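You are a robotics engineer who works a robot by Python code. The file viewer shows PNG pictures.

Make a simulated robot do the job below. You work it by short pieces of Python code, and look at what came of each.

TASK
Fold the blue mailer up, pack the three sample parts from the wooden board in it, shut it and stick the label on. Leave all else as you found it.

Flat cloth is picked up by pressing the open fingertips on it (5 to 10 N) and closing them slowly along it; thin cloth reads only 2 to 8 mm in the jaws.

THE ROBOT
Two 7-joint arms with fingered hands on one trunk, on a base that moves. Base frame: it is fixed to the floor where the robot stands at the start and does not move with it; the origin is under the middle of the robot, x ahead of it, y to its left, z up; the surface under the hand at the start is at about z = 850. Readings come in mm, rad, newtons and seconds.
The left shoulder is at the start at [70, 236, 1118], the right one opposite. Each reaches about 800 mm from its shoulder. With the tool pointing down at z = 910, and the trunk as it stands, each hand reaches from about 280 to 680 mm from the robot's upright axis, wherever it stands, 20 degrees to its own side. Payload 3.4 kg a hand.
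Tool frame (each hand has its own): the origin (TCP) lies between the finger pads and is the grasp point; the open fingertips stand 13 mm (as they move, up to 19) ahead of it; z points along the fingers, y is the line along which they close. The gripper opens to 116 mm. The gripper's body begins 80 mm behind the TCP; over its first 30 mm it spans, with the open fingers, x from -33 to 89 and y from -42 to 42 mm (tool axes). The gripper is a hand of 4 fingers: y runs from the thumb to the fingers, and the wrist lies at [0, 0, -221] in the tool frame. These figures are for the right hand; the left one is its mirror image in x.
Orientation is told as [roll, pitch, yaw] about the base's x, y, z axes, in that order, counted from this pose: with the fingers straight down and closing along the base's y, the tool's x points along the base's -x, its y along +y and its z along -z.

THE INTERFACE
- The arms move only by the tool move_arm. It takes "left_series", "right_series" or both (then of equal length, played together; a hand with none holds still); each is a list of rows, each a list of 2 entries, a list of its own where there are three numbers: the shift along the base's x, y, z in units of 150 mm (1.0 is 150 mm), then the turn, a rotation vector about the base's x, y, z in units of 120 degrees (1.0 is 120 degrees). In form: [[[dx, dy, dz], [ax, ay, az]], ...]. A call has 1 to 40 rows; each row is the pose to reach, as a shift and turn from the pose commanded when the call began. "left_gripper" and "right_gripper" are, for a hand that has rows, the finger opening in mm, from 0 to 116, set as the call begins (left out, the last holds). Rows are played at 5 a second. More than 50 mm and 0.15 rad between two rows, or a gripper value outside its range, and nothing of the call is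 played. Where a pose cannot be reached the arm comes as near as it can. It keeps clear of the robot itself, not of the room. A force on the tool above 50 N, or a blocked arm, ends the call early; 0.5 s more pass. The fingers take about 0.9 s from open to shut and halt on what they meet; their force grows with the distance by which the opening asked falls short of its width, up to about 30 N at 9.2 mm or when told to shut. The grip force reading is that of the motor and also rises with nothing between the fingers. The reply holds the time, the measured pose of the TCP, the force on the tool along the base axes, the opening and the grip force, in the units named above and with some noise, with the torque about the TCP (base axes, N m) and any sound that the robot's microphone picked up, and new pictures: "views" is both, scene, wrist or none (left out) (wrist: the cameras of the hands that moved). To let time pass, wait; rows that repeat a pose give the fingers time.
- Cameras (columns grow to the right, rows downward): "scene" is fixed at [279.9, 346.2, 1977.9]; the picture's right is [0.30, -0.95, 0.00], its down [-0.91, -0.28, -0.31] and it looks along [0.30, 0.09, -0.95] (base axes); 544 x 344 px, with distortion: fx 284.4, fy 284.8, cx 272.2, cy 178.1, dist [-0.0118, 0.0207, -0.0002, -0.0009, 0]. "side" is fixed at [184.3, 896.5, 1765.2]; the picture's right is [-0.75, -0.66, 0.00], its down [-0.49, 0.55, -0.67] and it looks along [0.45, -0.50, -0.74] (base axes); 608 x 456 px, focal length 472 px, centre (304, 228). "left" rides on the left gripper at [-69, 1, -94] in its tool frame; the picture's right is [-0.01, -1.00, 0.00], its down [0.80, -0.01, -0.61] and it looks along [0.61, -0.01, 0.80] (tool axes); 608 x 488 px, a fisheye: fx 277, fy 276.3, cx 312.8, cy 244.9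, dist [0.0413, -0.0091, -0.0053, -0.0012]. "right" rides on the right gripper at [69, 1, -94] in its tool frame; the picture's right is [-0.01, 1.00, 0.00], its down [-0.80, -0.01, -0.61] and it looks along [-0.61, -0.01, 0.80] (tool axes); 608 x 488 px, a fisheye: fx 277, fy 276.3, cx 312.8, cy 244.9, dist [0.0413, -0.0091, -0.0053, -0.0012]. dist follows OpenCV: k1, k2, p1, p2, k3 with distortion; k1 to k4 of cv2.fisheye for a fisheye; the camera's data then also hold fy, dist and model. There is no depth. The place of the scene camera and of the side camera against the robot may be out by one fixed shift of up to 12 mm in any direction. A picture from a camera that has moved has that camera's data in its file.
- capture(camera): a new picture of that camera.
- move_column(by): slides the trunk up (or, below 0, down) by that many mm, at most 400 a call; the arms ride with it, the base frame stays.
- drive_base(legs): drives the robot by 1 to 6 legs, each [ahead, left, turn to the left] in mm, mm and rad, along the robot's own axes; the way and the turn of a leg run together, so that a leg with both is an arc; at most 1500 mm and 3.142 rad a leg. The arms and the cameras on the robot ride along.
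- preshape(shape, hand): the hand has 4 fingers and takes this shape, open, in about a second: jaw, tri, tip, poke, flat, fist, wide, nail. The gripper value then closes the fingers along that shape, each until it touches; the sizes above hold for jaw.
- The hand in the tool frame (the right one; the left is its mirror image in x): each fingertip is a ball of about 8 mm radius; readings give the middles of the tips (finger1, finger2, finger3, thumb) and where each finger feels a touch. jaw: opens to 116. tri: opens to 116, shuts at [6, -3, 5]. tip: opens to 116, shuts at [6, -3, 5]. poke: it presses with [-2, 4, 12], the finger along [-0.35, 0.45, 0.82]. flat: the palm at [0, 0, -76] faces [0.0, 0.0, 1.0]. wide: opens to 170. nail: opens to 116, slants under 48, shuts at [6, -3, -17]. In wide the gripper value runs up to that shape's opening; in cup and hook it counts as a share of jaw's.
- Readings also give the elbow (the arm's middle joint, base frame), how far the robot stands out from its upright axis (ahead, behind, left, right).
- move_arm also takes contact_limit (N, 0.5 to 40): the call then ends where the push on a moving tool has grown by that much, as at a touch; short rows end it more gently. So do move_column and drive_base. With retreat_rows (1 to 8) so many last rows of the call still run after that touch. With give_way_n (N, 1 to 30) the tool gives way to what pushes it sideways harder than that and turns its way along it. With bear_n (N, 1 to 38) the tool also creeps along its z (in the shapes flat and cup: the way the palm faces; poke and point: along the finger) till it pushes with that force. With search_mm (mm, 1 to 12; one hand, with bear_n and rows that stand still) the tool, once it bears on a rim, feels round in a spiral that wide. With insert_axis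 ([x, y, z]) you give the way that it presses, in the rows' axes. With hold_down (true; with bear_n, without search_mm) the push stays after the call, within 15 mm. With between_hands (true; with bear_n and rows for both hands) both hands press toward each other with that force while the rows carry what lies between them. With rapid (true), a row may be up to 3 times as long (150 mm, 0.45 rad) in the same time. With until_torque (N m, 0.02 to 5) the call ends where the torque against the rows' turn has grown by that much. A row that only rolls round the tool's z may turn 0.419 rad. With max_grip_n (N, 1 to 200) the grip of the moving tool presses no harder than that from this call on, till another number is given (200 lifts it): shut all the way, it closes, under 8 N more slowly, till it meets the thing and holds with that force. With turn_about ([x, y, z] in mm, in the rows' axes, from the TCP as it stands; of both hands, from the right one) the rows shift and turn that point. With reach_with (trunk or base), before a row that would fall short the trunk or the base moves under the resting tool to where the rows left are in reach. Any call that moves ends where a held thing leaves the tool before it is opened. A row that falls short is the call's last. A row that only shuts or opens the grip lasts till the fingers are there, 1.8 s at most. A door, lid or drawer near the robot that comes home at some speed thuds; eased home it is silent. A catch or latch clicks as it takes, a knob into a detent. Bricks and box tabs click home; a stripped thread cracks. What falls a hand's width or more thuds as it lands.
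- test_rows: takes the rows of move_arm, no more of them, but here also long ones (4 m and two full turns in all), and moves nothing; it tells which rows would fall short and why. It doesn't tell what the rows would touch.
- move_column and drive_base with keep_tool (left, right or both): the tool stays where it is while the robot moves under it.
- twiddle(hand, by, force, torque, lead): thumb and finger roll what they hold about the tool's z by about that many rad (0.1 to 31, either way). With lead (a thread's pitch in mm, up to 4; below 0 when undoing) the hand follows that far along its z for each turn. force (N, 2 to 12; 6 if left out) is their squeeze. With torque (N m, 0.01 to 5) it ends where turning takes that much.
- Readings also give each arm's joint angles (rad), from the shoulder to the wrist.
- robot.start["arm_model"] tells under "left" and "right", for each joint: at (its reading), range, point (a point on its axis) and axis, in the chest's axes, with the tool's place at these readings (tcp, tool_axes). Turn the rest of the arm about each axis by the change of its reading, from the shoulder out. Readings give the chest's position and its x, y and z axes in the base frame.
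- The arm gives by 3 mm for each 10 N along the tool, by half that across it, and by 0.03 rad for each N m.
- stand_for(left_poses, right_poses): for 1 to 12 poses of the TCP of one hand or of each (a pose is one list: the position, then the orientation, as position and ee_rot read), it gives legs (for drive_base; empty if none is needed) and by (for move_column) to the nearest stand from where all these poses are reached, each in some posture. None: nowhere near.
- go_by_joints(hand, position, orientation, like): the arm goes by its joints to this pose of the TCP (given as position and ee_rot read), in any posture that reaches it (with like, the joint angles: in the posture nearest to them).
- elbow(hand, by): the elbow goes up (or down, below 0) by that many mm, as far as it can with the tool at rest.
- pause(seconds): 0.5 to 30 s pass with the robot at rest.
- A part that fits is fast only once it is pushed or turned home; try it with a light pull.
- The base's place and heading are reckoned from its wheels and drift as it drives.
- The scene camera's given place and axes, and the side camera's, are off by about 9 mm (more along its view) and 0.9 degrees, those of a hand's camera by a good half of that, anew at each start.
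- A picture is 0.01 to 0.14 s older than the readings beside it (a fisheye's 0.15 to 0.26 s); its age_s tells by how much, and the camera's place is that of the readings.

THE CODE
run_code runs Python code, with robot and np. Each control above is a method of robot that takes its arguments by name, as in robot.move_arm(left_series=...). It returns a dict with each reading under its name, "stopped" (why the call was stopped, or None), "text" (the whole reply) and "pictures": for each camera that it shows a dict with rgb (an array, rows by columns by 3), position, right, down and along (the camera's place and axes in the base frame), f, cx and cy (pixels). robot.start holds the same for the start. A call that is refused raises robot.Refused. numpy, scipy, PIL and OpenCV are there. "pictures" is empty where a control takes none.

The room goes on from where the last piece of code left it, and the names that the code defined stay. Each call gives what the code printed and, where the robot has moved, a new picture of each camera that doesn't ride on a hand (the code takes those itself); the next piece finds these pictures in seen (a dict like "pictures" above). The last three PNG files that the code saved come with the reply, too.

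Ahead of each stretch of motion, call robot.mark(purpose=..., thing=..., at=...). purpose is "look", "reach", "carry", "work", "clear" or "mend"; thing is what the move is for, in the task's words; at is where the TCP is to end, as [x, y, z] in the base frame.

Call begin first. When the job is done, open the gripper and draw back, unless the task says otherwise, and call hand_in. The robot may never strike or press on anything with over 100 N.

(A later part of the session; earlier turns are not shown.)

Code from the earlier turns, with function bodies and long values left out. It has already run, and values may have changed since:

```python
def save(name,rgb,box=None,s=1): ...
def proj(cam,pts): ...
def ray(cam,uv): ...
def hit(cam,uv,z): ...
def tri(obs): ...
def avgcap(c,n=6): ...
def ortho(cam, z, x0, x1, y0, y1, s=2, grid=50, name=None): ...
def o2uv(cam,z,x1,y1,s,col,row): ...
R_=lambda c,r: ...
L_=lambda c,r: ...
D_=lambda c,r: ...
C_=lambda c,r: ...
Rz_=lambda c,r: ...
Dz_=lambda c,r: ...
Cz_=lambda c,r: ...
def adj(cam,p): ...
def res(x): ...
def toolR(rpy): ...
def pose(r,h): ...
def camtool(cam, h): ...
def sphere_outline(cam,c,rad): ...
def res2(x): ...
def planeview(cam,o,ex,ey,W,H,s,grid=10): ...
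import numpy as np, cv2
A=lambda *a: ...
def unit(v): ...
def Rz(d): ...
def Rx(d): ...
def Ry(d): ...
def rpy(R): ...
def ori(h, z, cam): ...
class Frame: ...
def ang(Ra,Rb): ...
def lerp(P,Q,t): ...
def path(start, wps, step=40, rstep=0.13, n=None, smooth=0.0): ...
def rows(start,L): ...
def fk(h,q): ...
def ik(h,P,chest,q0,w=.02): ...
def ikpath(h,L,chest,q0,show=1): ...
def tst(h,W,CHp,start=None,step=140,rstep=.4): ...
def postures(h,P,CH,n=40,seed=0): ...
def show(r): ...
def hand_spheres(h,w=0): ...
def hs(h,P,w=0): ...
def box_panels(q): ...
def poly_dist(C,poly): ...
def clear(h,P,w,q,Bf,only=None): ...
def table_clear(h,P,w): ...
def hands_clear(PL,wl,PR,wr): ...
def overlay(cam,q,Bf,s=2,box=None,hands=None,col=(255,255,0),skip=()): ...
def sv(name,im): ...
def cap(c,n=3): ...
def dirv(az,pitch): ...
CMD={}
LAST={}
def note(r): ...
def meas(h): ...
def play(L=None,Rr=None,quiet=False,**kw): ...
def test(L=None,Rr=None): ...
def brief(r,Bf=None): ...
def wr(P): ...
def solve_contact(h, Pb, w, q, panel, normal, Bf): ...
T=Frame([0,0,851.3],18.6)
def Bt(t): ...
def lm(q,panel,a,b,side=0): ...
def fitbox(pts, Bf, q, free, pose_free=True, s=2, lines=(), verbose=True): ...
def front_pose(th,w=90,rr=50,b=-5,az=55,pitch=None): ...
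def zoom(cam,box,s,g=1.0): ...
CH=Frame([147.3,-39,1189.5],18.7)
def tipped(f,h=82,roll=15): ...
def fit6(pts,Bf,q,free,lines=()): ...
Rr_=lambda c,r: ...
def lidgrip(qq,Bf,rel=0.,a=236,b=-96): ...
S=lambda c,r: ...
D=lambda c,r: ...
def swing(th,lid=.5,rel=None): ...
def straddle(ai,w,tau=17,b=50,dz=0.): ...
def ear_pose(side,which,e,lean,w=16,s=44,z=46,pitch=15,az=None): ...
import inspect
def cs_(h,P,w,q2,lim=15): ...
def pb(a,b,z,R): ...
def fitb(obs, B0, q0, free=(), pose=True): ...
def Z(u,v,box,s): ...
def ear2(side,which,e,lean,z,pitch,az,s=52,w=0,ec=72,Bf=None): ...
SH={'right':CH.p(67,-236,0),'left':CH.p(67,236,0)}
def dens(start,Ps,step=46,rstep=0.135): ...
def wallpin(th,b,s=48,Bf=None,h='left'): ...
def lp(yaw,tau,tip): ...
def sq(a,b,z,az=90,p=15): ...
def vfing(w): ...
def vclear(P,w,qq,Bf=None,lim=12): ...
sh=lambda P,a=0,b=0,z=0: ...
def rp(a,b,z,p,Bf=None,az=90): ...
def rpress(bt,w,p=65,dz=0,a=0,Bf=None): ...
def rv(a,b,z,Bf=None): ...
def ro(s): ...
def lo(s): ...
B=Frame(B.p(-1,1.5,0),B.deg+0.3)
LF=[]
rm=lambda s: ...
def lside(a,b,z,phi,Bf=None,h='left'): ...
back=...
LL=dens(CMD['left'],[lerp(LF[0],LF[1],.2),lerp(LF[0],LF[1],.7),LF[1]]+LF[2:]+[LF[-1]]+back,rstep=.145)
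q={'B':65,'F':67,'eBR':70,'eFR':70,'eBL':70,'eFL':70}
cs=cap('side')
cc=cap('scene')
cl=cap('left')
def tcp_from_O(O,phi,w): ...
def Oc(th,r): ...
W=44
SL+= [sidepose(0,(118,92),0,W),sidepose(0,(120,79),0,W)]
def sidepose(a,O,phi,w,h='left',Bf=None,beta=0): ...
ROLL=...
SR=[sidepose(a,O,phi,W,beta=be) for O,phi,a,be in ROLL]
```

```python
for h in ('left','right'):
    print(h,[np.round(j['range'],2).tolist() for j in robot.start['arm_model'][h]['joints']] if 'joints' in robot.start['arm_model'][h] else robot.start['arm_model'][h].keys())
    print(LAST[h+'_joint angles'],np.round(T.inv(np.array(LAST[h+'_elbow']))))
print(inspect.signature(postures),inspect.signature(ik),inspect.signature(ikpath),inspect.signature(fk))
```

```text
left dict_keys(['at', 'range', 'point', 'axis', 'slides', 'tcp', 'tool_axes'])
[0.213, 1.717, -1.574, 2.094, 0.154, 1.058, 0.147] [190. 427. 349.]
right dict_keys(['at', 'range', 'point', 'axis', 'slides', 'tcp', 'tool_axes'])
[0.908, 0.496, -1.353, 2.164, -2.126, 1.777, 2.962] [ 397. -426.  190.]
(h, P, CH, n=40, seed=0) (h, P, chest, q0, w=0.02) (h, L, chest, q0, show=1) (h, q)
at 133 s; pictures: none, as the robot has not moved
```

```python
for h in ('left','right'): print(np.round(robot.start['arm_model'][h]['range'],2).tolist())
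for P in (SR[-1],lside(0,110,40,90),SR[-2]):
    out=postures('left',P,CH)
    print('---')
    try:
        for o in out[:12]: print(o if not isinstance(o,tuple) else [np.round(x,2) for x in o])
    except Exception as e: print(out)
```

```text
[[-1.15, 2.97], [-0.4, 2.57], [-2.57, 2.57], [0.03, 2.51], [-2.86, 2.86], [-2.01, 2.01], [-3.0, 3.0]]
[[-1.15, 2.97], [-0.4, 2.57], [-2.57, 2.57], [0.03, 2.51], [-2.86, 2.86], [-2.01, 2.01], [-3.0, 3.0]]
---
[np.float64(0.02), array([ 0.7 ,  0.61, -1.06,  2.37,  1.01, -1.99,  0.04]), array([ 232.02,  370.28, -172.68])]
[np.float64(0.03), array([ 0.72,  0.62, -1.07,  2.37,  1.03, -1.97,  0.05]), array([ 234.4 ,  372.23, -168.82])]
[np.float64(0.14), array([ 0.92,  0.69, -1.24,  2.37,  1.14, -1.83,  0.13]), array([ 254.69,  386.67, -131.  ])]
[np.float64(0.14), array([ 0.96,  0.7 , -1.28,  2.37,  1.16, -1.8 ,  0.14]), array([ 258.76,  388.99, -122.13])]
[np.float64(0.02), array([ 1.02,  0.71, -1.34,  2.37, -1.95,  1.76, -2.98]), array([ 263.79,  391.66, -110.21])]
[np.float64(0.14), array([ 1.24,  0.73, -1.53,  2.37,  1.27, -1.62,  0.21]), array([278.62, 395.93, -69.17])]
[np.float64(0.12), array([ 1.5 ,  0.72, -1.76,  2.37, -1.77,  1.44, -2.88]), array([291.02, 393.02, -19.4 ])]
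[np.float64(0.14), array([ 1.93,  0.58, -2.13,  2.37, -1.61,  1.11, -2.84]), array([298.99, 364.55,  71.27])]
---
[np.float64(0.02), array([ 0.58,  0.66, -0.98,  2.4 ,  0.94, -1.99, -0.04]), array([ 207.28,  382.46, -184.09])]
[np.float64(0.06), array([ 0.64,  0.68, -1.04,  2.4 ,  0.98, -1.95, -0.01]), array([ 214.75,  388.59, -172.92])]
[np.float64(0.12), array([ 0.75,  0.73, -1.14,  2.4 ,  1.04, -1.87,  0.04]), array([ 227.69,  397.96, -151.54])]
[np.float64(0.12), array([ 0.9 ,  0.77, -1.27,  2.4 ,  1.11, -1.78,  0.09]), array([ 241.1 ,  405.7 , -126.18])]
[np.float64(0.12), array([ 0.91,  0.78, -1.28,  2.4 ,  1.12, -1.77,  0.1 ]), array([ 242.42,  406.33, -123.47])]
[np.float64(0.02), array([ 1.16,  0.81, -1.5 ,  2.4 , -1.93,  1.62, -2.98]), array([260.37, 412.11, -81.62])]
[np.float64(0.12), array([ 1.23,  0.81, -1.57,  2.4 ,  1.23, -1.58,  0.18]), array([264.94, 412.31, -69.44])]
[np.float64(0.08), array([ 1.45,  0.79, -1.77,  2.4 , -1.84,  1.44, -2.92]), array([277.31, 409.39, -29.19])]
[np.float64(0.11), array([ 2.24,  0.37, -2.45,  2.4 , -1.49,  0.74, -2.85]), array([285.9 , 316.97, 145.55])]
---
[np.float64(0.02), array([ 0.49,  0.6 , -0.81,  2.39,  0.99, -1.99, -0.12]), array([ 195.91,  372.21, -199.64])]
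[np.float64(0.02), array([ 0.49,  0.6 , -0.81,  2.39,  0.99, -1.99, -0.12]), array([ 195.92,  372.21, -199.64])]
[np.float64(0.12), array([ 0.62,  0.69, -0.93,  2.39,  1.08, -1.88, -0.05]), array([ 212.2 ,  390.99, -172.92])]
[np.float64(0.12), array([ 0.77,  0.76, -1.07,  2.39,  1.16, -1.76,  0.01]), array([ 227.43,  405.81, -142.94])]
[np.float64(0.12), array([ 1.03,  0.84, -1.31,  2.39,  1.26, -1.6 ,  0.07]), array([246.02, 419.04, -97.32])]
[np.float64(0.12), array([ 1.38,  0.86, -1.63,  2.39,  1.37, -1.39,  0.12]), array([263.43, 422.99, -39.18])]
[np.float64(0.12), array([ 1.39,  0.86, -1.65,  2.39,  1.37, -1.38,  0.13]), array([264.21, 422.84, -35.96])]
[np.float64(0.02), array([ 1.75,  0.8 , -1.98,  2.39, -1.66,  1.16, -2.98]), array([275.62, 411.88,  27.44])]
[np.float64(0.02), array([ 1.75,  0.8 , -1.98,  2.39, -1.66,  1.16, -2.98]), array([275.67, 411.74,  27.96])]
[np.float64(0.06), array([-1.09,  2.48,  0.88,  2.39,  1.61, -0.91,  0.17]), array([279.23, 384.04,  91.73])]
[np.float64(0.02), array([-1.  ,  2.55,  0.81,  2.39,  1.66, -0.83,  0.16]), array([278.25, 370.66, 112.62])]
[np.float64(0.02), array([-1.  ,  2.55,  0.81,  2.39, -1.49,  0.83, -2.98]), array([278.17, 370.67, 112.74])]
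at 133 s; pictures: none, as the robot has not moved
```

```python
CMD['left']=(CMD['left'][0]+B.R@A(0,2,0),CMD['left'][1])
LL=dens(CMD['left'],SL[:13]+[SL[12]]*2,50,.15)
robot.mark(purpose='work',thing='blue mailer (raise left side wall)',at=[float(v) for v in LL[-1][0]])
r=play(L=LL,left_gripper=W)
q={'B':63,'F':61,'eBR':70,'eFR':70,'eBL':90,'eFL':90,'oL':90,'sL':5,'iL':5}
cs=cap('side'); cc=cap('scene'); cl=cap('left'); cr=cap('right')
sv('a.png',overlay(cc,q,B,5,box=(240,180,460,320)))
sv('b.png',overlay(cr,q,B,1.8))
sv('c.png',overlay(cs,q,B,4,box=(340,100,608,380)))
```

```text
t 135.9 stopped: None ['left_mean force: [-0.26, 1.07, -0.82]', 'left_touch: [-, -, [23.4, -31.0, 14.0], [-14.0, -32.8, 13.7]]', 'right_mean force: [-0.19, 0.31, 23.79]', 'right_touch: [[19.0, 43.0, 13.6], [-18.0, 44.3, 12.9], [-18.0, -43.9, 12.8], [19.5, -44.1, 13.3]]', "left joints allow a turn about the tool's z of: [3.491, -2.269]"]
  left box pos [ -3.  115.8 141.4] err [-3.  -2.6  1.7] 0.002 F [-1.3  1.5  0.4] T [ 0.05 -0.01  0.03] w 43.5 g 0.1
  right box pos [ -5.5 -40.6  14. ] err [-1.5  3.4  8. ] 0.004 F [ 0.1  0.6 23.9] T [-0.08  0.09 -0.07] w 64.4 g 0.0
at 136 s; pictures: scene, side, a.png, b.png, c.png
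```

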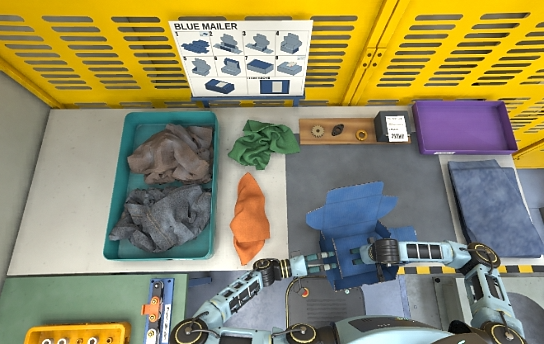

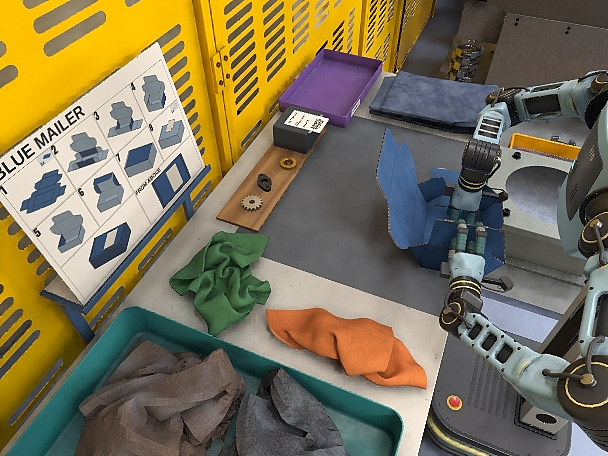

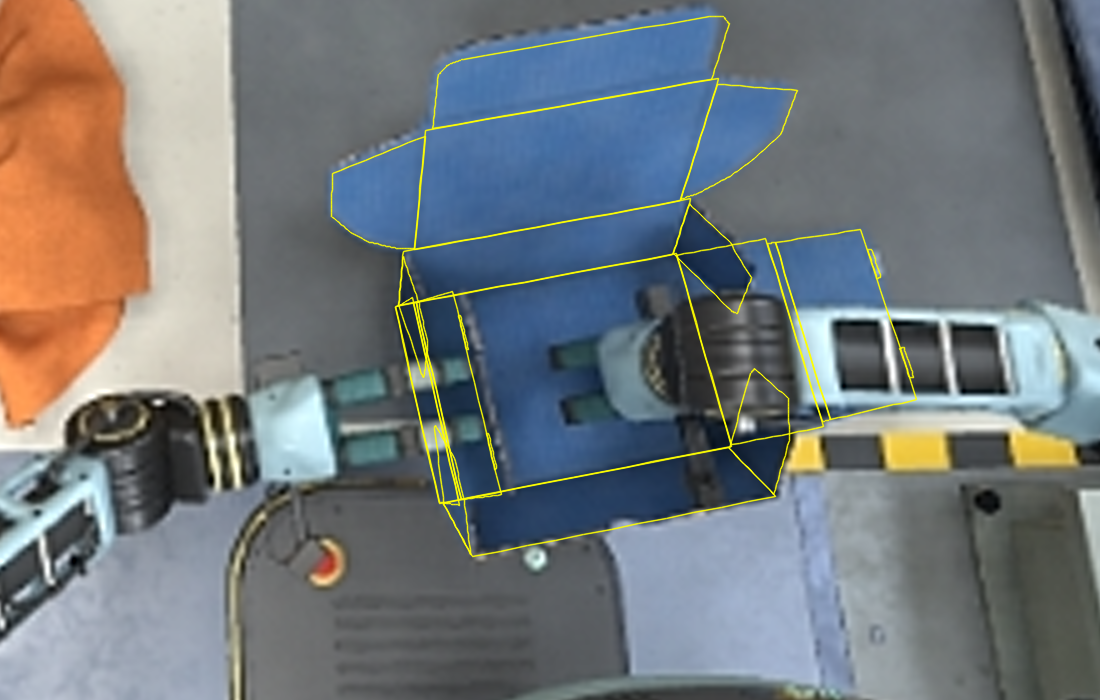

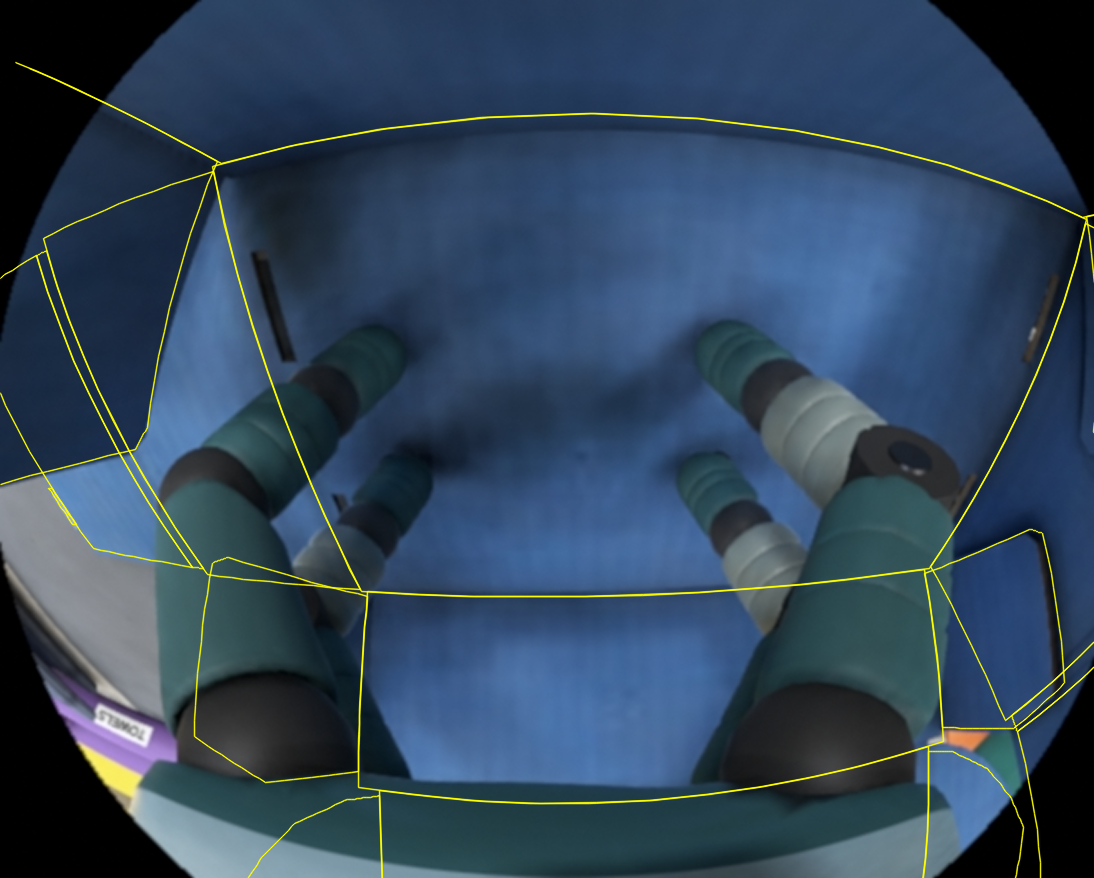

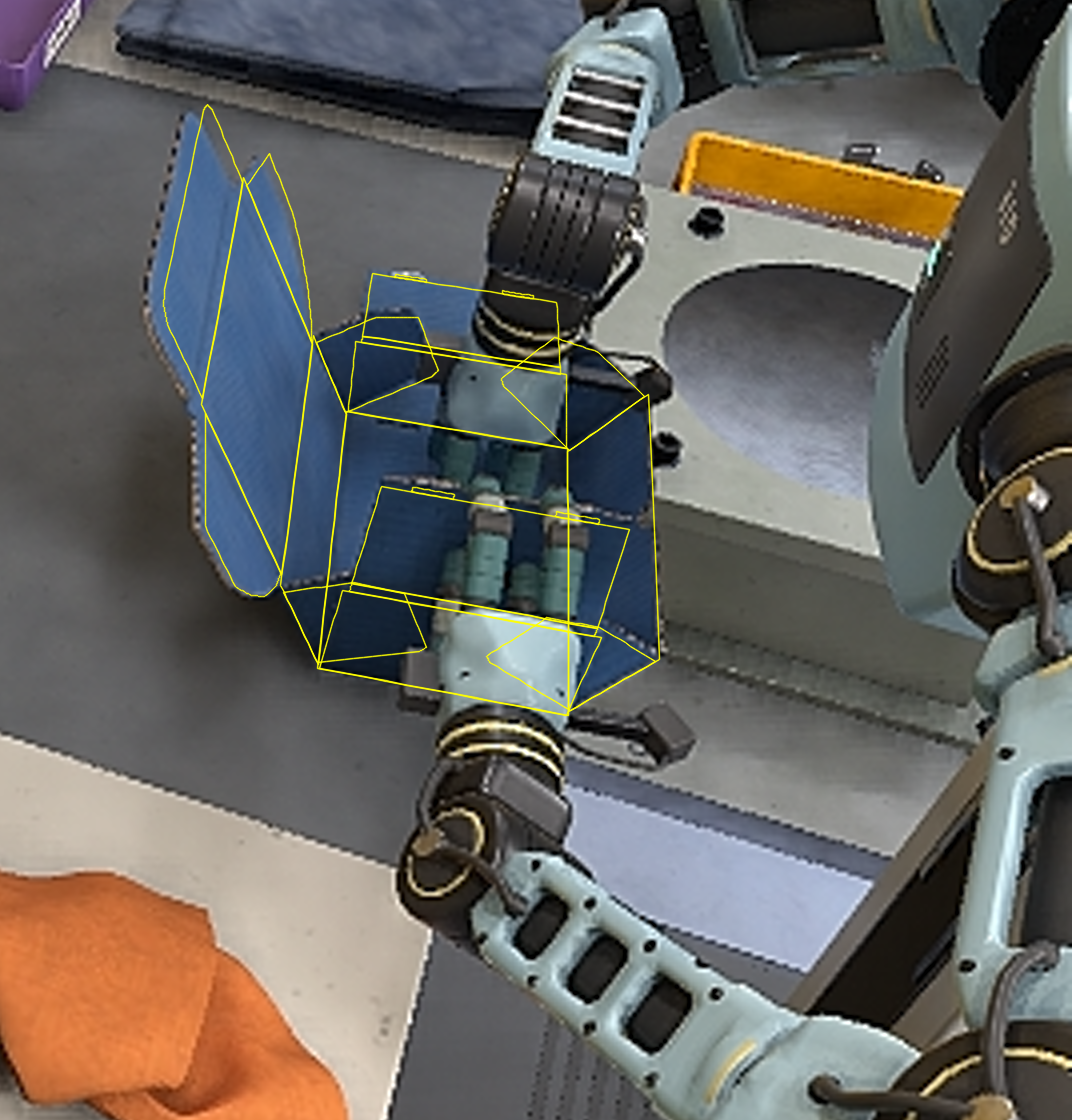

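```python
CMD['left']=(CMD['left'][0]+B.R@A(-2,-2,1),CMD['left'][1])
LL=dens(CMD['left'],SL[13:]+SR[:7]+[SR[6]]*2,50,.15)
robot.mark(purpose='work',thing='blue mailer (roll left inner wall over)',at=[float(v) for v in LL[-1][0]])
r=play(L=LL)
q={'B':60,'F':60,'eBR':70,'eFR':70,'eBL':90,'eFL':90,'oL':90,'sL':45,'iL':45}
cs=cap('side'); cc=cap('scene'); cl=cap('left'); cr=cap('right')
sv('a.png',overlay(cl,q,B,1.8))
sv('b.png',zoom(cl,(0,0,608,488),1.8,0.7))
sv('c.png',overlay(cs,q,B,4,box=(340,100,608,380)))
print(r['left_joint angles'])
```

```text
t 138.7 stopped: None ['left_mean force: [-1.55, 0.16, 4.81]', 'left_touch: [-, [23.0, 35.4, 13.6], -, -]', 'right_mean force: [0.35, 1.04, 23.18]', 'right_touch: [[17.5, 43.0, 13.0], [-19.9, 44.4, 13.0], [-19.9, -45.2, 13.3], [18.0, -44.7, 13.5]]', "left joints allow a turn about the tool's z of: [5.411, -0.349]"]
  left box pos [ 12.3 102.2  81.6] err [ 2.3 -0.   2.2] 0.011 F [-0.9 -0.1  4.4] T [-0.22 -0.12 -0.03] w 45.3 g 0.0
  right box pos [ -5.3 -40.8  14. ] err [-1.3  3.2  8. ] 0.003 F [ 0.9  0.5 24. ] T [-0.14  0.15 -0.04] w 65.2 g 0.0
[0.911, 1.306, -1.232, 2.381, -1.398, 0.969, 2.539]
at 139 s; pictures: scene, side, a.png, b.png, c.png
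```

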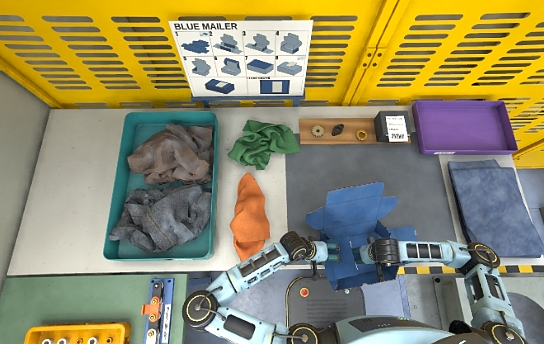

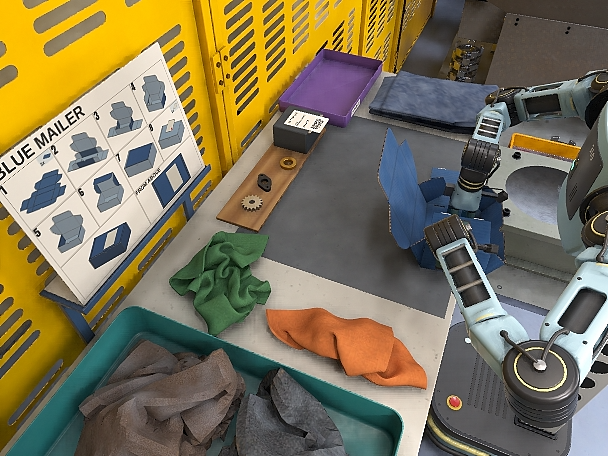

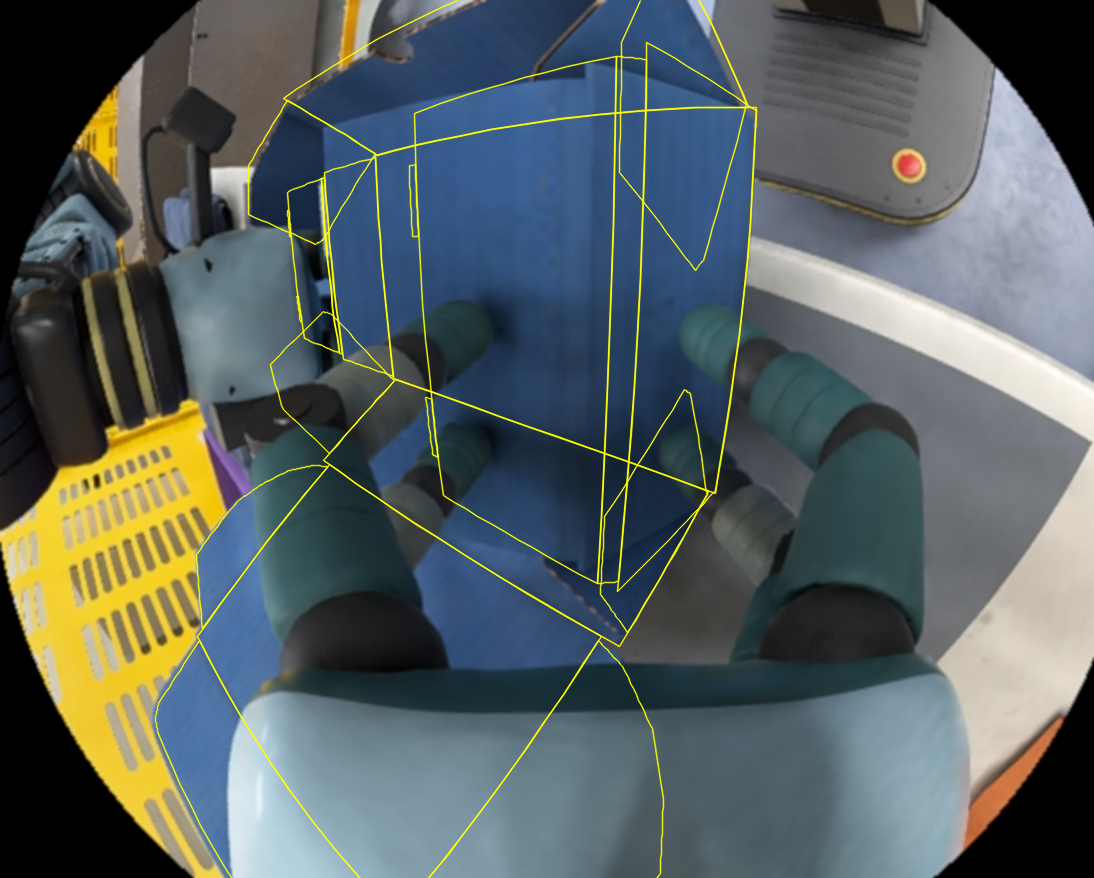

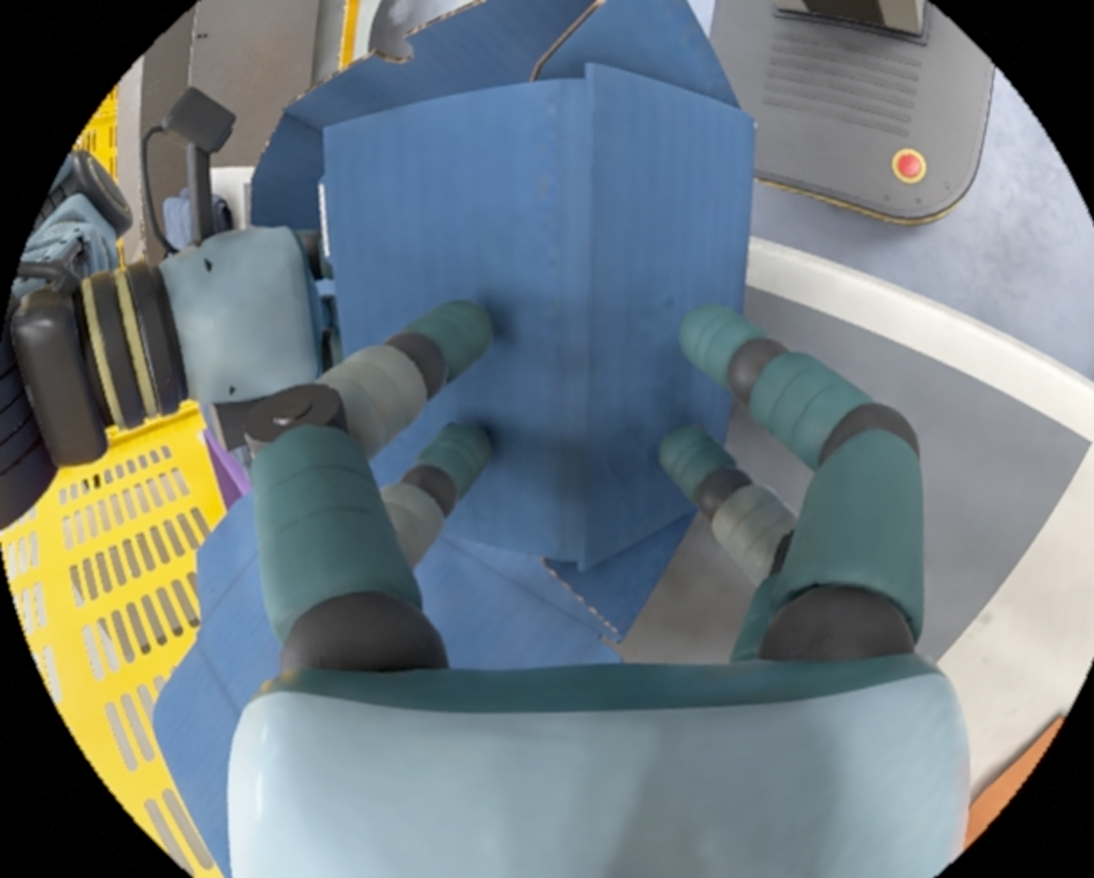

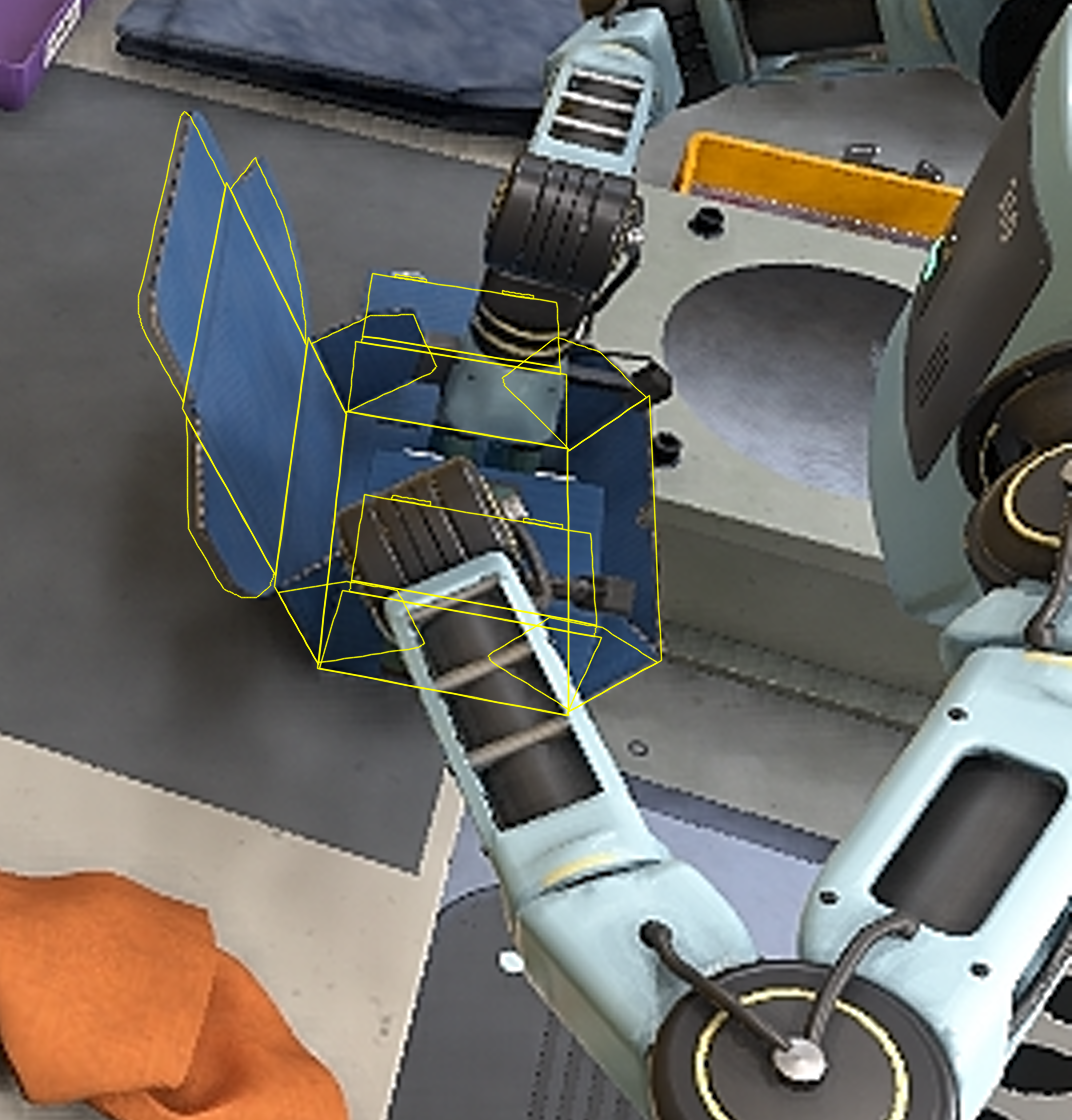

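```python
CMD['left']=(CMD['left'][0]+B.R@A(1,0,1),CMD['left'][1])
LL=dens(CMD['left'],SR[7:]+[SR[-1]]*2,50,.15)
test(L=LL)
```

```text
7 rows: left hand would fall short: row 5, 6, 7 (row 5: joint 6, 7 at its end (1 is at the shoulder); short by 5.0 mm and 0.122 rad; another posture of the arm reaches the last pose; with reach_with the robot looks for a place from which the rows are in reach)
at 139 s; pictures: scene, side
```

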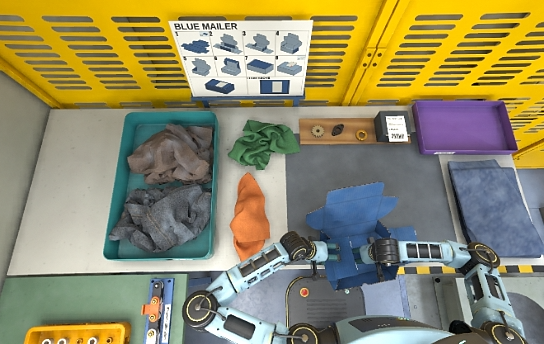

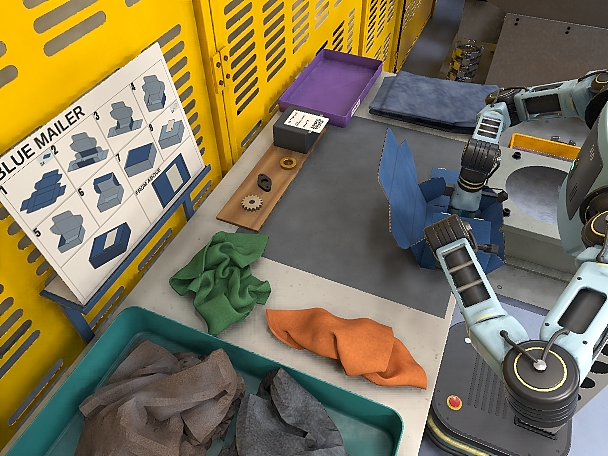

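```python
R2=[((122.8,54),60,9,11),((122.8,51),67,7,9),((123.5,47),73,5,7),((124,42),78,3,5)]
S2=[sidepose(a,O,phi,W,beta=be) for O,phi,a,be in R2]
LL=dens(CMD['left'],S2+[S2[-1]]*2,50,.15)
test(L=LL+[sidepose(0,(122.8,30),78,8,beta=4)])
r=play(L=LL)
q={'B':60,'F':60,'eBR':70,'eFR':70,'eBL':90,'eFL':90,'oL':90,'sL':60,'iL':65}
cs=cap('side'); cc=cap('scene'); cl=cap('left'); cr=cap('right')
sv('a.png',overlay(cl,q,B,1.8))
sv('b.png',zoom(cl,(0,0,608,488),1.8,0.7))
sv('c.png',overlay(cs,q,B,4,box=(340,100,608,380)))
print(r['left_joint angles'])
```

```text
7 rows: every row is in reach
t 140.3 stopped: stopped in row 5 (left hand): the force on the tool passed its limit at 54 N (the readings are from after the stop); the commanded pose is now the measured one ['left_touch: [-, [23.9, 30.6, 14.3], -, -]', 'right_touch: [[19.8, 53.5, -57.3], -, [-18.4, -42.4, 13.4], [18.6, -42.6, 14.0]]', "left joints allow a turn about the tool's z of: [6.109, -0.175]", 'stops so far: 1, the hardest at 54 N', 'stopped in row 5 (left hand): the force on the tool passed its limit at 54 N (the readings are from after the stop); the commanded pose is now the measured one']
  left box pos [10.1 92.3 77.4] err [0. 0. 0.] 0.0 F [-4.6 -1.8 11.5] T [-0.41 -0.26 -0.18] w 44.4 g 0.0
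  right box pos [ -4.7 -42.5  15.3] err [-0.7  1.5  9.3] 0.002 F [-1.1  0.1  4.7] T [-0.09  0.04 -0.03] w 63.6 g 0.0
[0.564, 0.878, -0.812, 2.475, -1.955, 1.614, 3.002]
at 140 s; hardest force stop 54 N; pictures: scene, side, a.png, b.png, c.png
```

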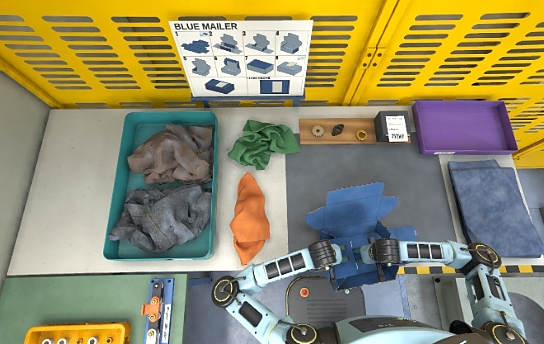

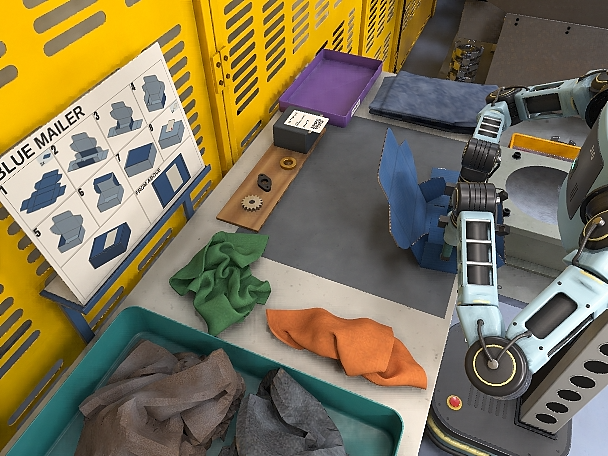

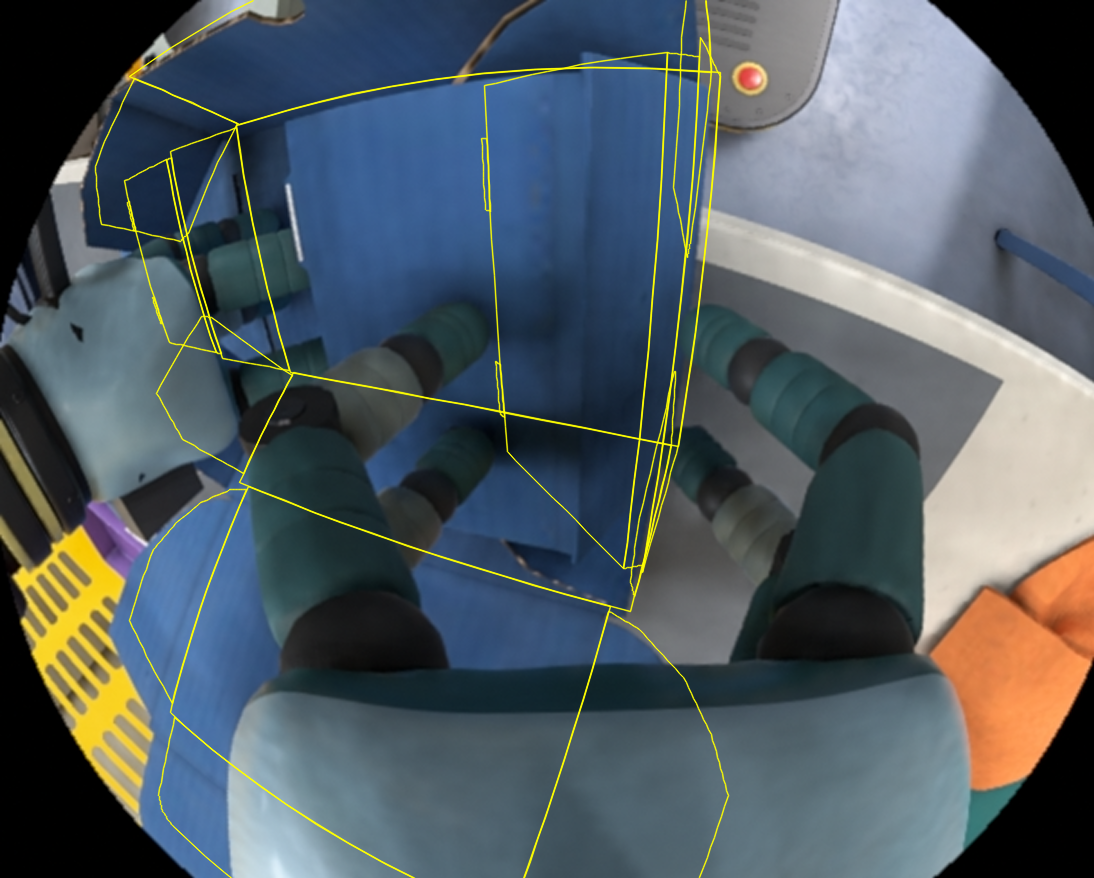

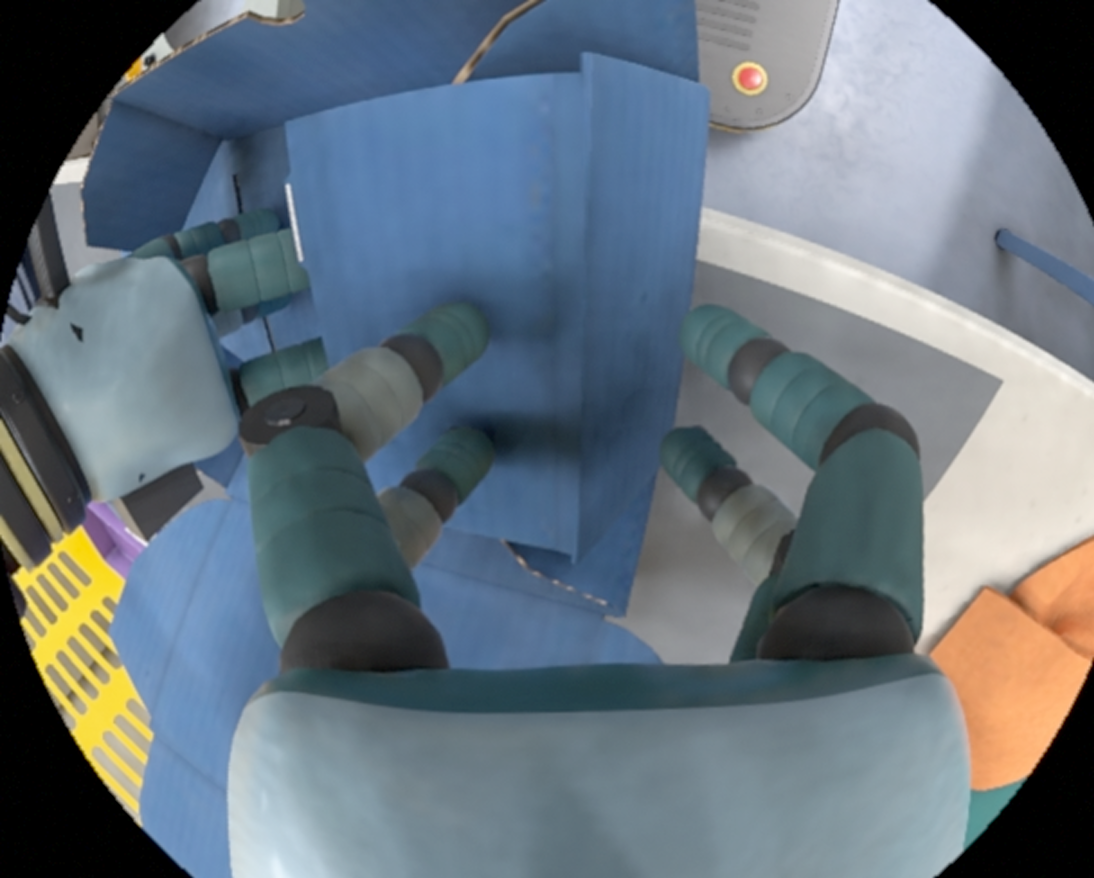

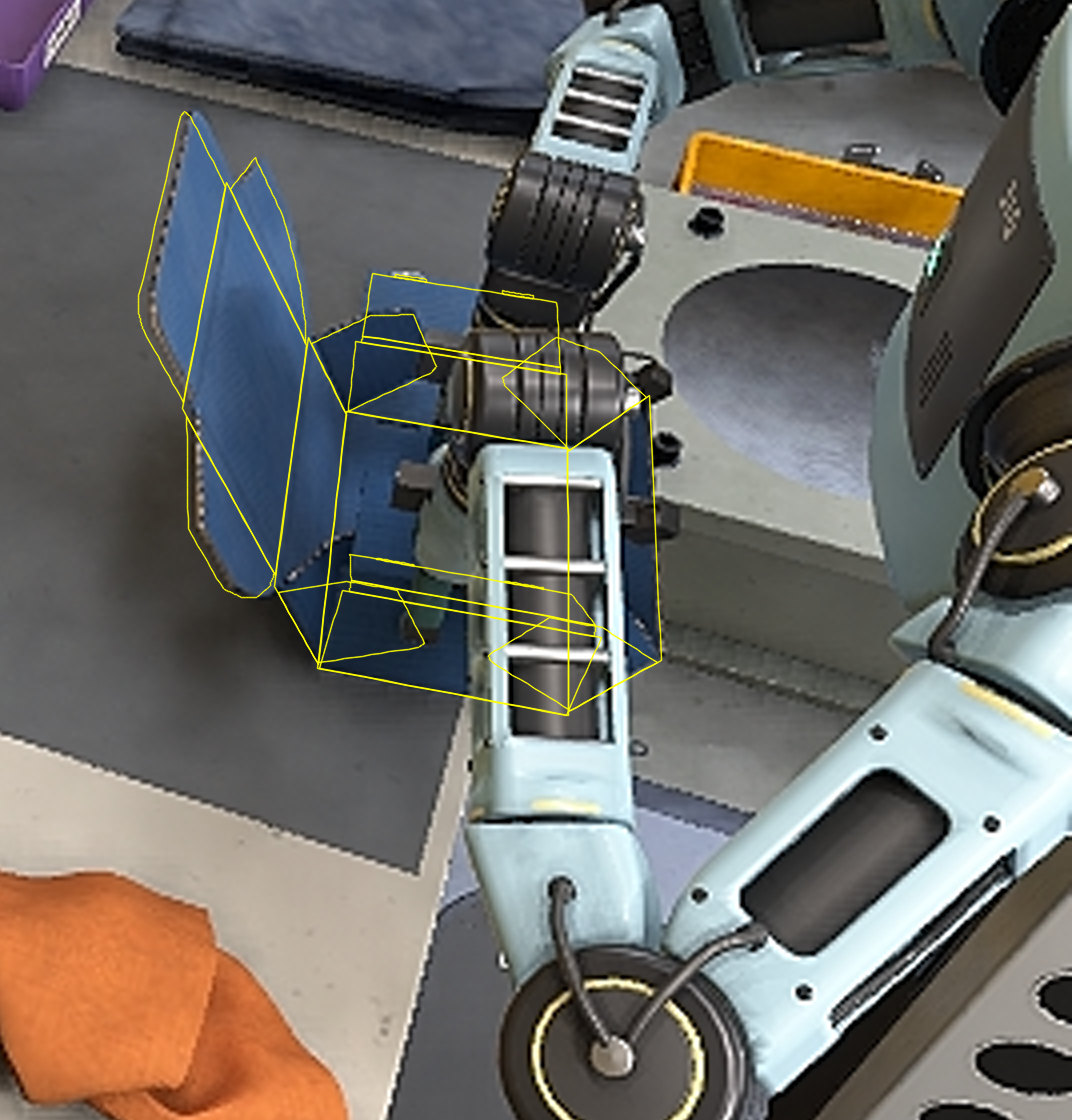

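```python
print(r['text'][-700:])
z0=(0,0)
obs=[(cl,'oL',-72,186.8,Z(585,53,z0,1.8),1,-1),(cl,'oL',72,186.8,Z(575,563,z0,1.8),1,-1),(cl,'iL',-65.5,263.5,Z(286,124,z0,1.8),1,-1),(cl,'sL',-68,186.8,Z(582,71,z0,1.8),1,-1),(cl,'oL',-72,113.5,Z(710,93,z0,1.8),.3,-1),(cl,'iL',-68,193.3,Z(550,73,z0,1.8),.5,-1)]
Bn,qn=fitb(obs,B,{'B':60,'F':60,'eBR':70,'eFR':70,'eBL':120,'eFL':120,'oL':110,'sL':40,'iL':30},free=('oL','sL','iL'),pose=False)
sv('a.png',overlay(cl,qn,B,1.8))
pl=box_panels(qn)
for k in ('oL','sL','iL','eBL','eFL'): print(k,np.round(pl[k],1).tolist())
Pm=B.I(meas('left')); print(np.round(Pm[0],1),np.round(Pm[1],2))
for t_ in LAST['left_fingertips']: print(np.round(Pm[0]+Pm[1]@np.array(t_),1))
Pm=B.I(meas('right')); print(np.round(Pm[0]+Pm[1]@A(19.8,53.5,-57.3),1))
sv('b.png',zoom(cr,(0,0,608,488),1.8,0.6))
sv('c.png',zoom(cc,(290,200,420,310),8,0.7))
```

```text
uch: [[19.8, 53.5, -57.3], -, [-18.4, -42.4, 13.4], [18.6, -42.6, 14.0]]
right_joint angles: [0.908, 0.497, -1.353, 2.162, -2.124, 1.775, 2.96]
right_elbow: [514.6, -277.1, 1040.5]
left joints allow a turn about the tool's z of: [6.109, -0.175]
trunk travel left (down, up): [-699.0, 241.0]
robot x, y, heading: [145.4, -37.1, 0.329]
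stands out: [362.0, 263.0, 507.0, 404.0]
chest position: [144.8, -39.4, 1192.2]
chest axes: [[0.9479, 0.3184, 0.0002], [-0.3184, 0.9479, -0.001], [-0.0005, 0.0008, 1.0]]
stops so far: 1, the hardest at 54 N
stopped in row 5 (left hand): the force on the tool passed its limit at 54 N (the readings are from after the stop); the commanded pose is now the measured one
T [430.8 -83.7   0. ] yaw 9.1 {'B': 60.0, 'F': 60.0, 'eBR': 70.0, 'eFR': 70.0, 'eBL': 120.0, 'eFL': 120.0, 'oL': 109.1, 'sL': 68.2, 'iL': -3.3} res [ 0.8 -8.6  1.5 -8.4 -1.  -9.3 -1.4 -8.6  2.2 -2.8 -0.3 -4.5]
oL [[-72.0, 113.5, 1.3], [72.0, 113.5, 1.3], [72.0, 89.5, 70.6], [-72.0, 89.5, 70.6]]
sL [[-68.0, 89.5, 70.6], [68.0, 89.5, 70.6], [68.0, 83.0, 70.9], [-68.0, 83.0, 70.9]]
iL [[-68.0, 83.0, 70.9], [68.0, 83.0, 70.9], [65.5, 13.2, 78.1], [-65.5, 13.2, 78.1]]
eBL [[74.1, 110.7, 2.9], [28.1, 80.1, 29.4], [25.9, 77.6, 34.2], [49.9, 77.6, 75.7], [75.6, 90.1, 77.0], [106.6, 110.7, 59.2]]
eFL [[-74.1, 110.7, 2.9], [-28.1, 80.1, 29.4], [-25.9, 77.6, 34.2], [-49.9, 77.6, 75.7], [-75.6, 90.1, 77.0], [-106.6, 110.7, 59.2]]
[10.1 92.3 77.4] [[ 1.   -0.01 -0.03]
 [-0.02 -0.95 -0.33]
 [-0.03  0.33 -0.94]]
[-9.4 60.9 83.5]
[28.5 64.5 81.8]
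[ 29.3 120.3  61.9]
[ -8.7 120.7  64.2]
[-24.1  11.2  72.5]
at 140 s; pictures: a.png, b.png, c.png
```

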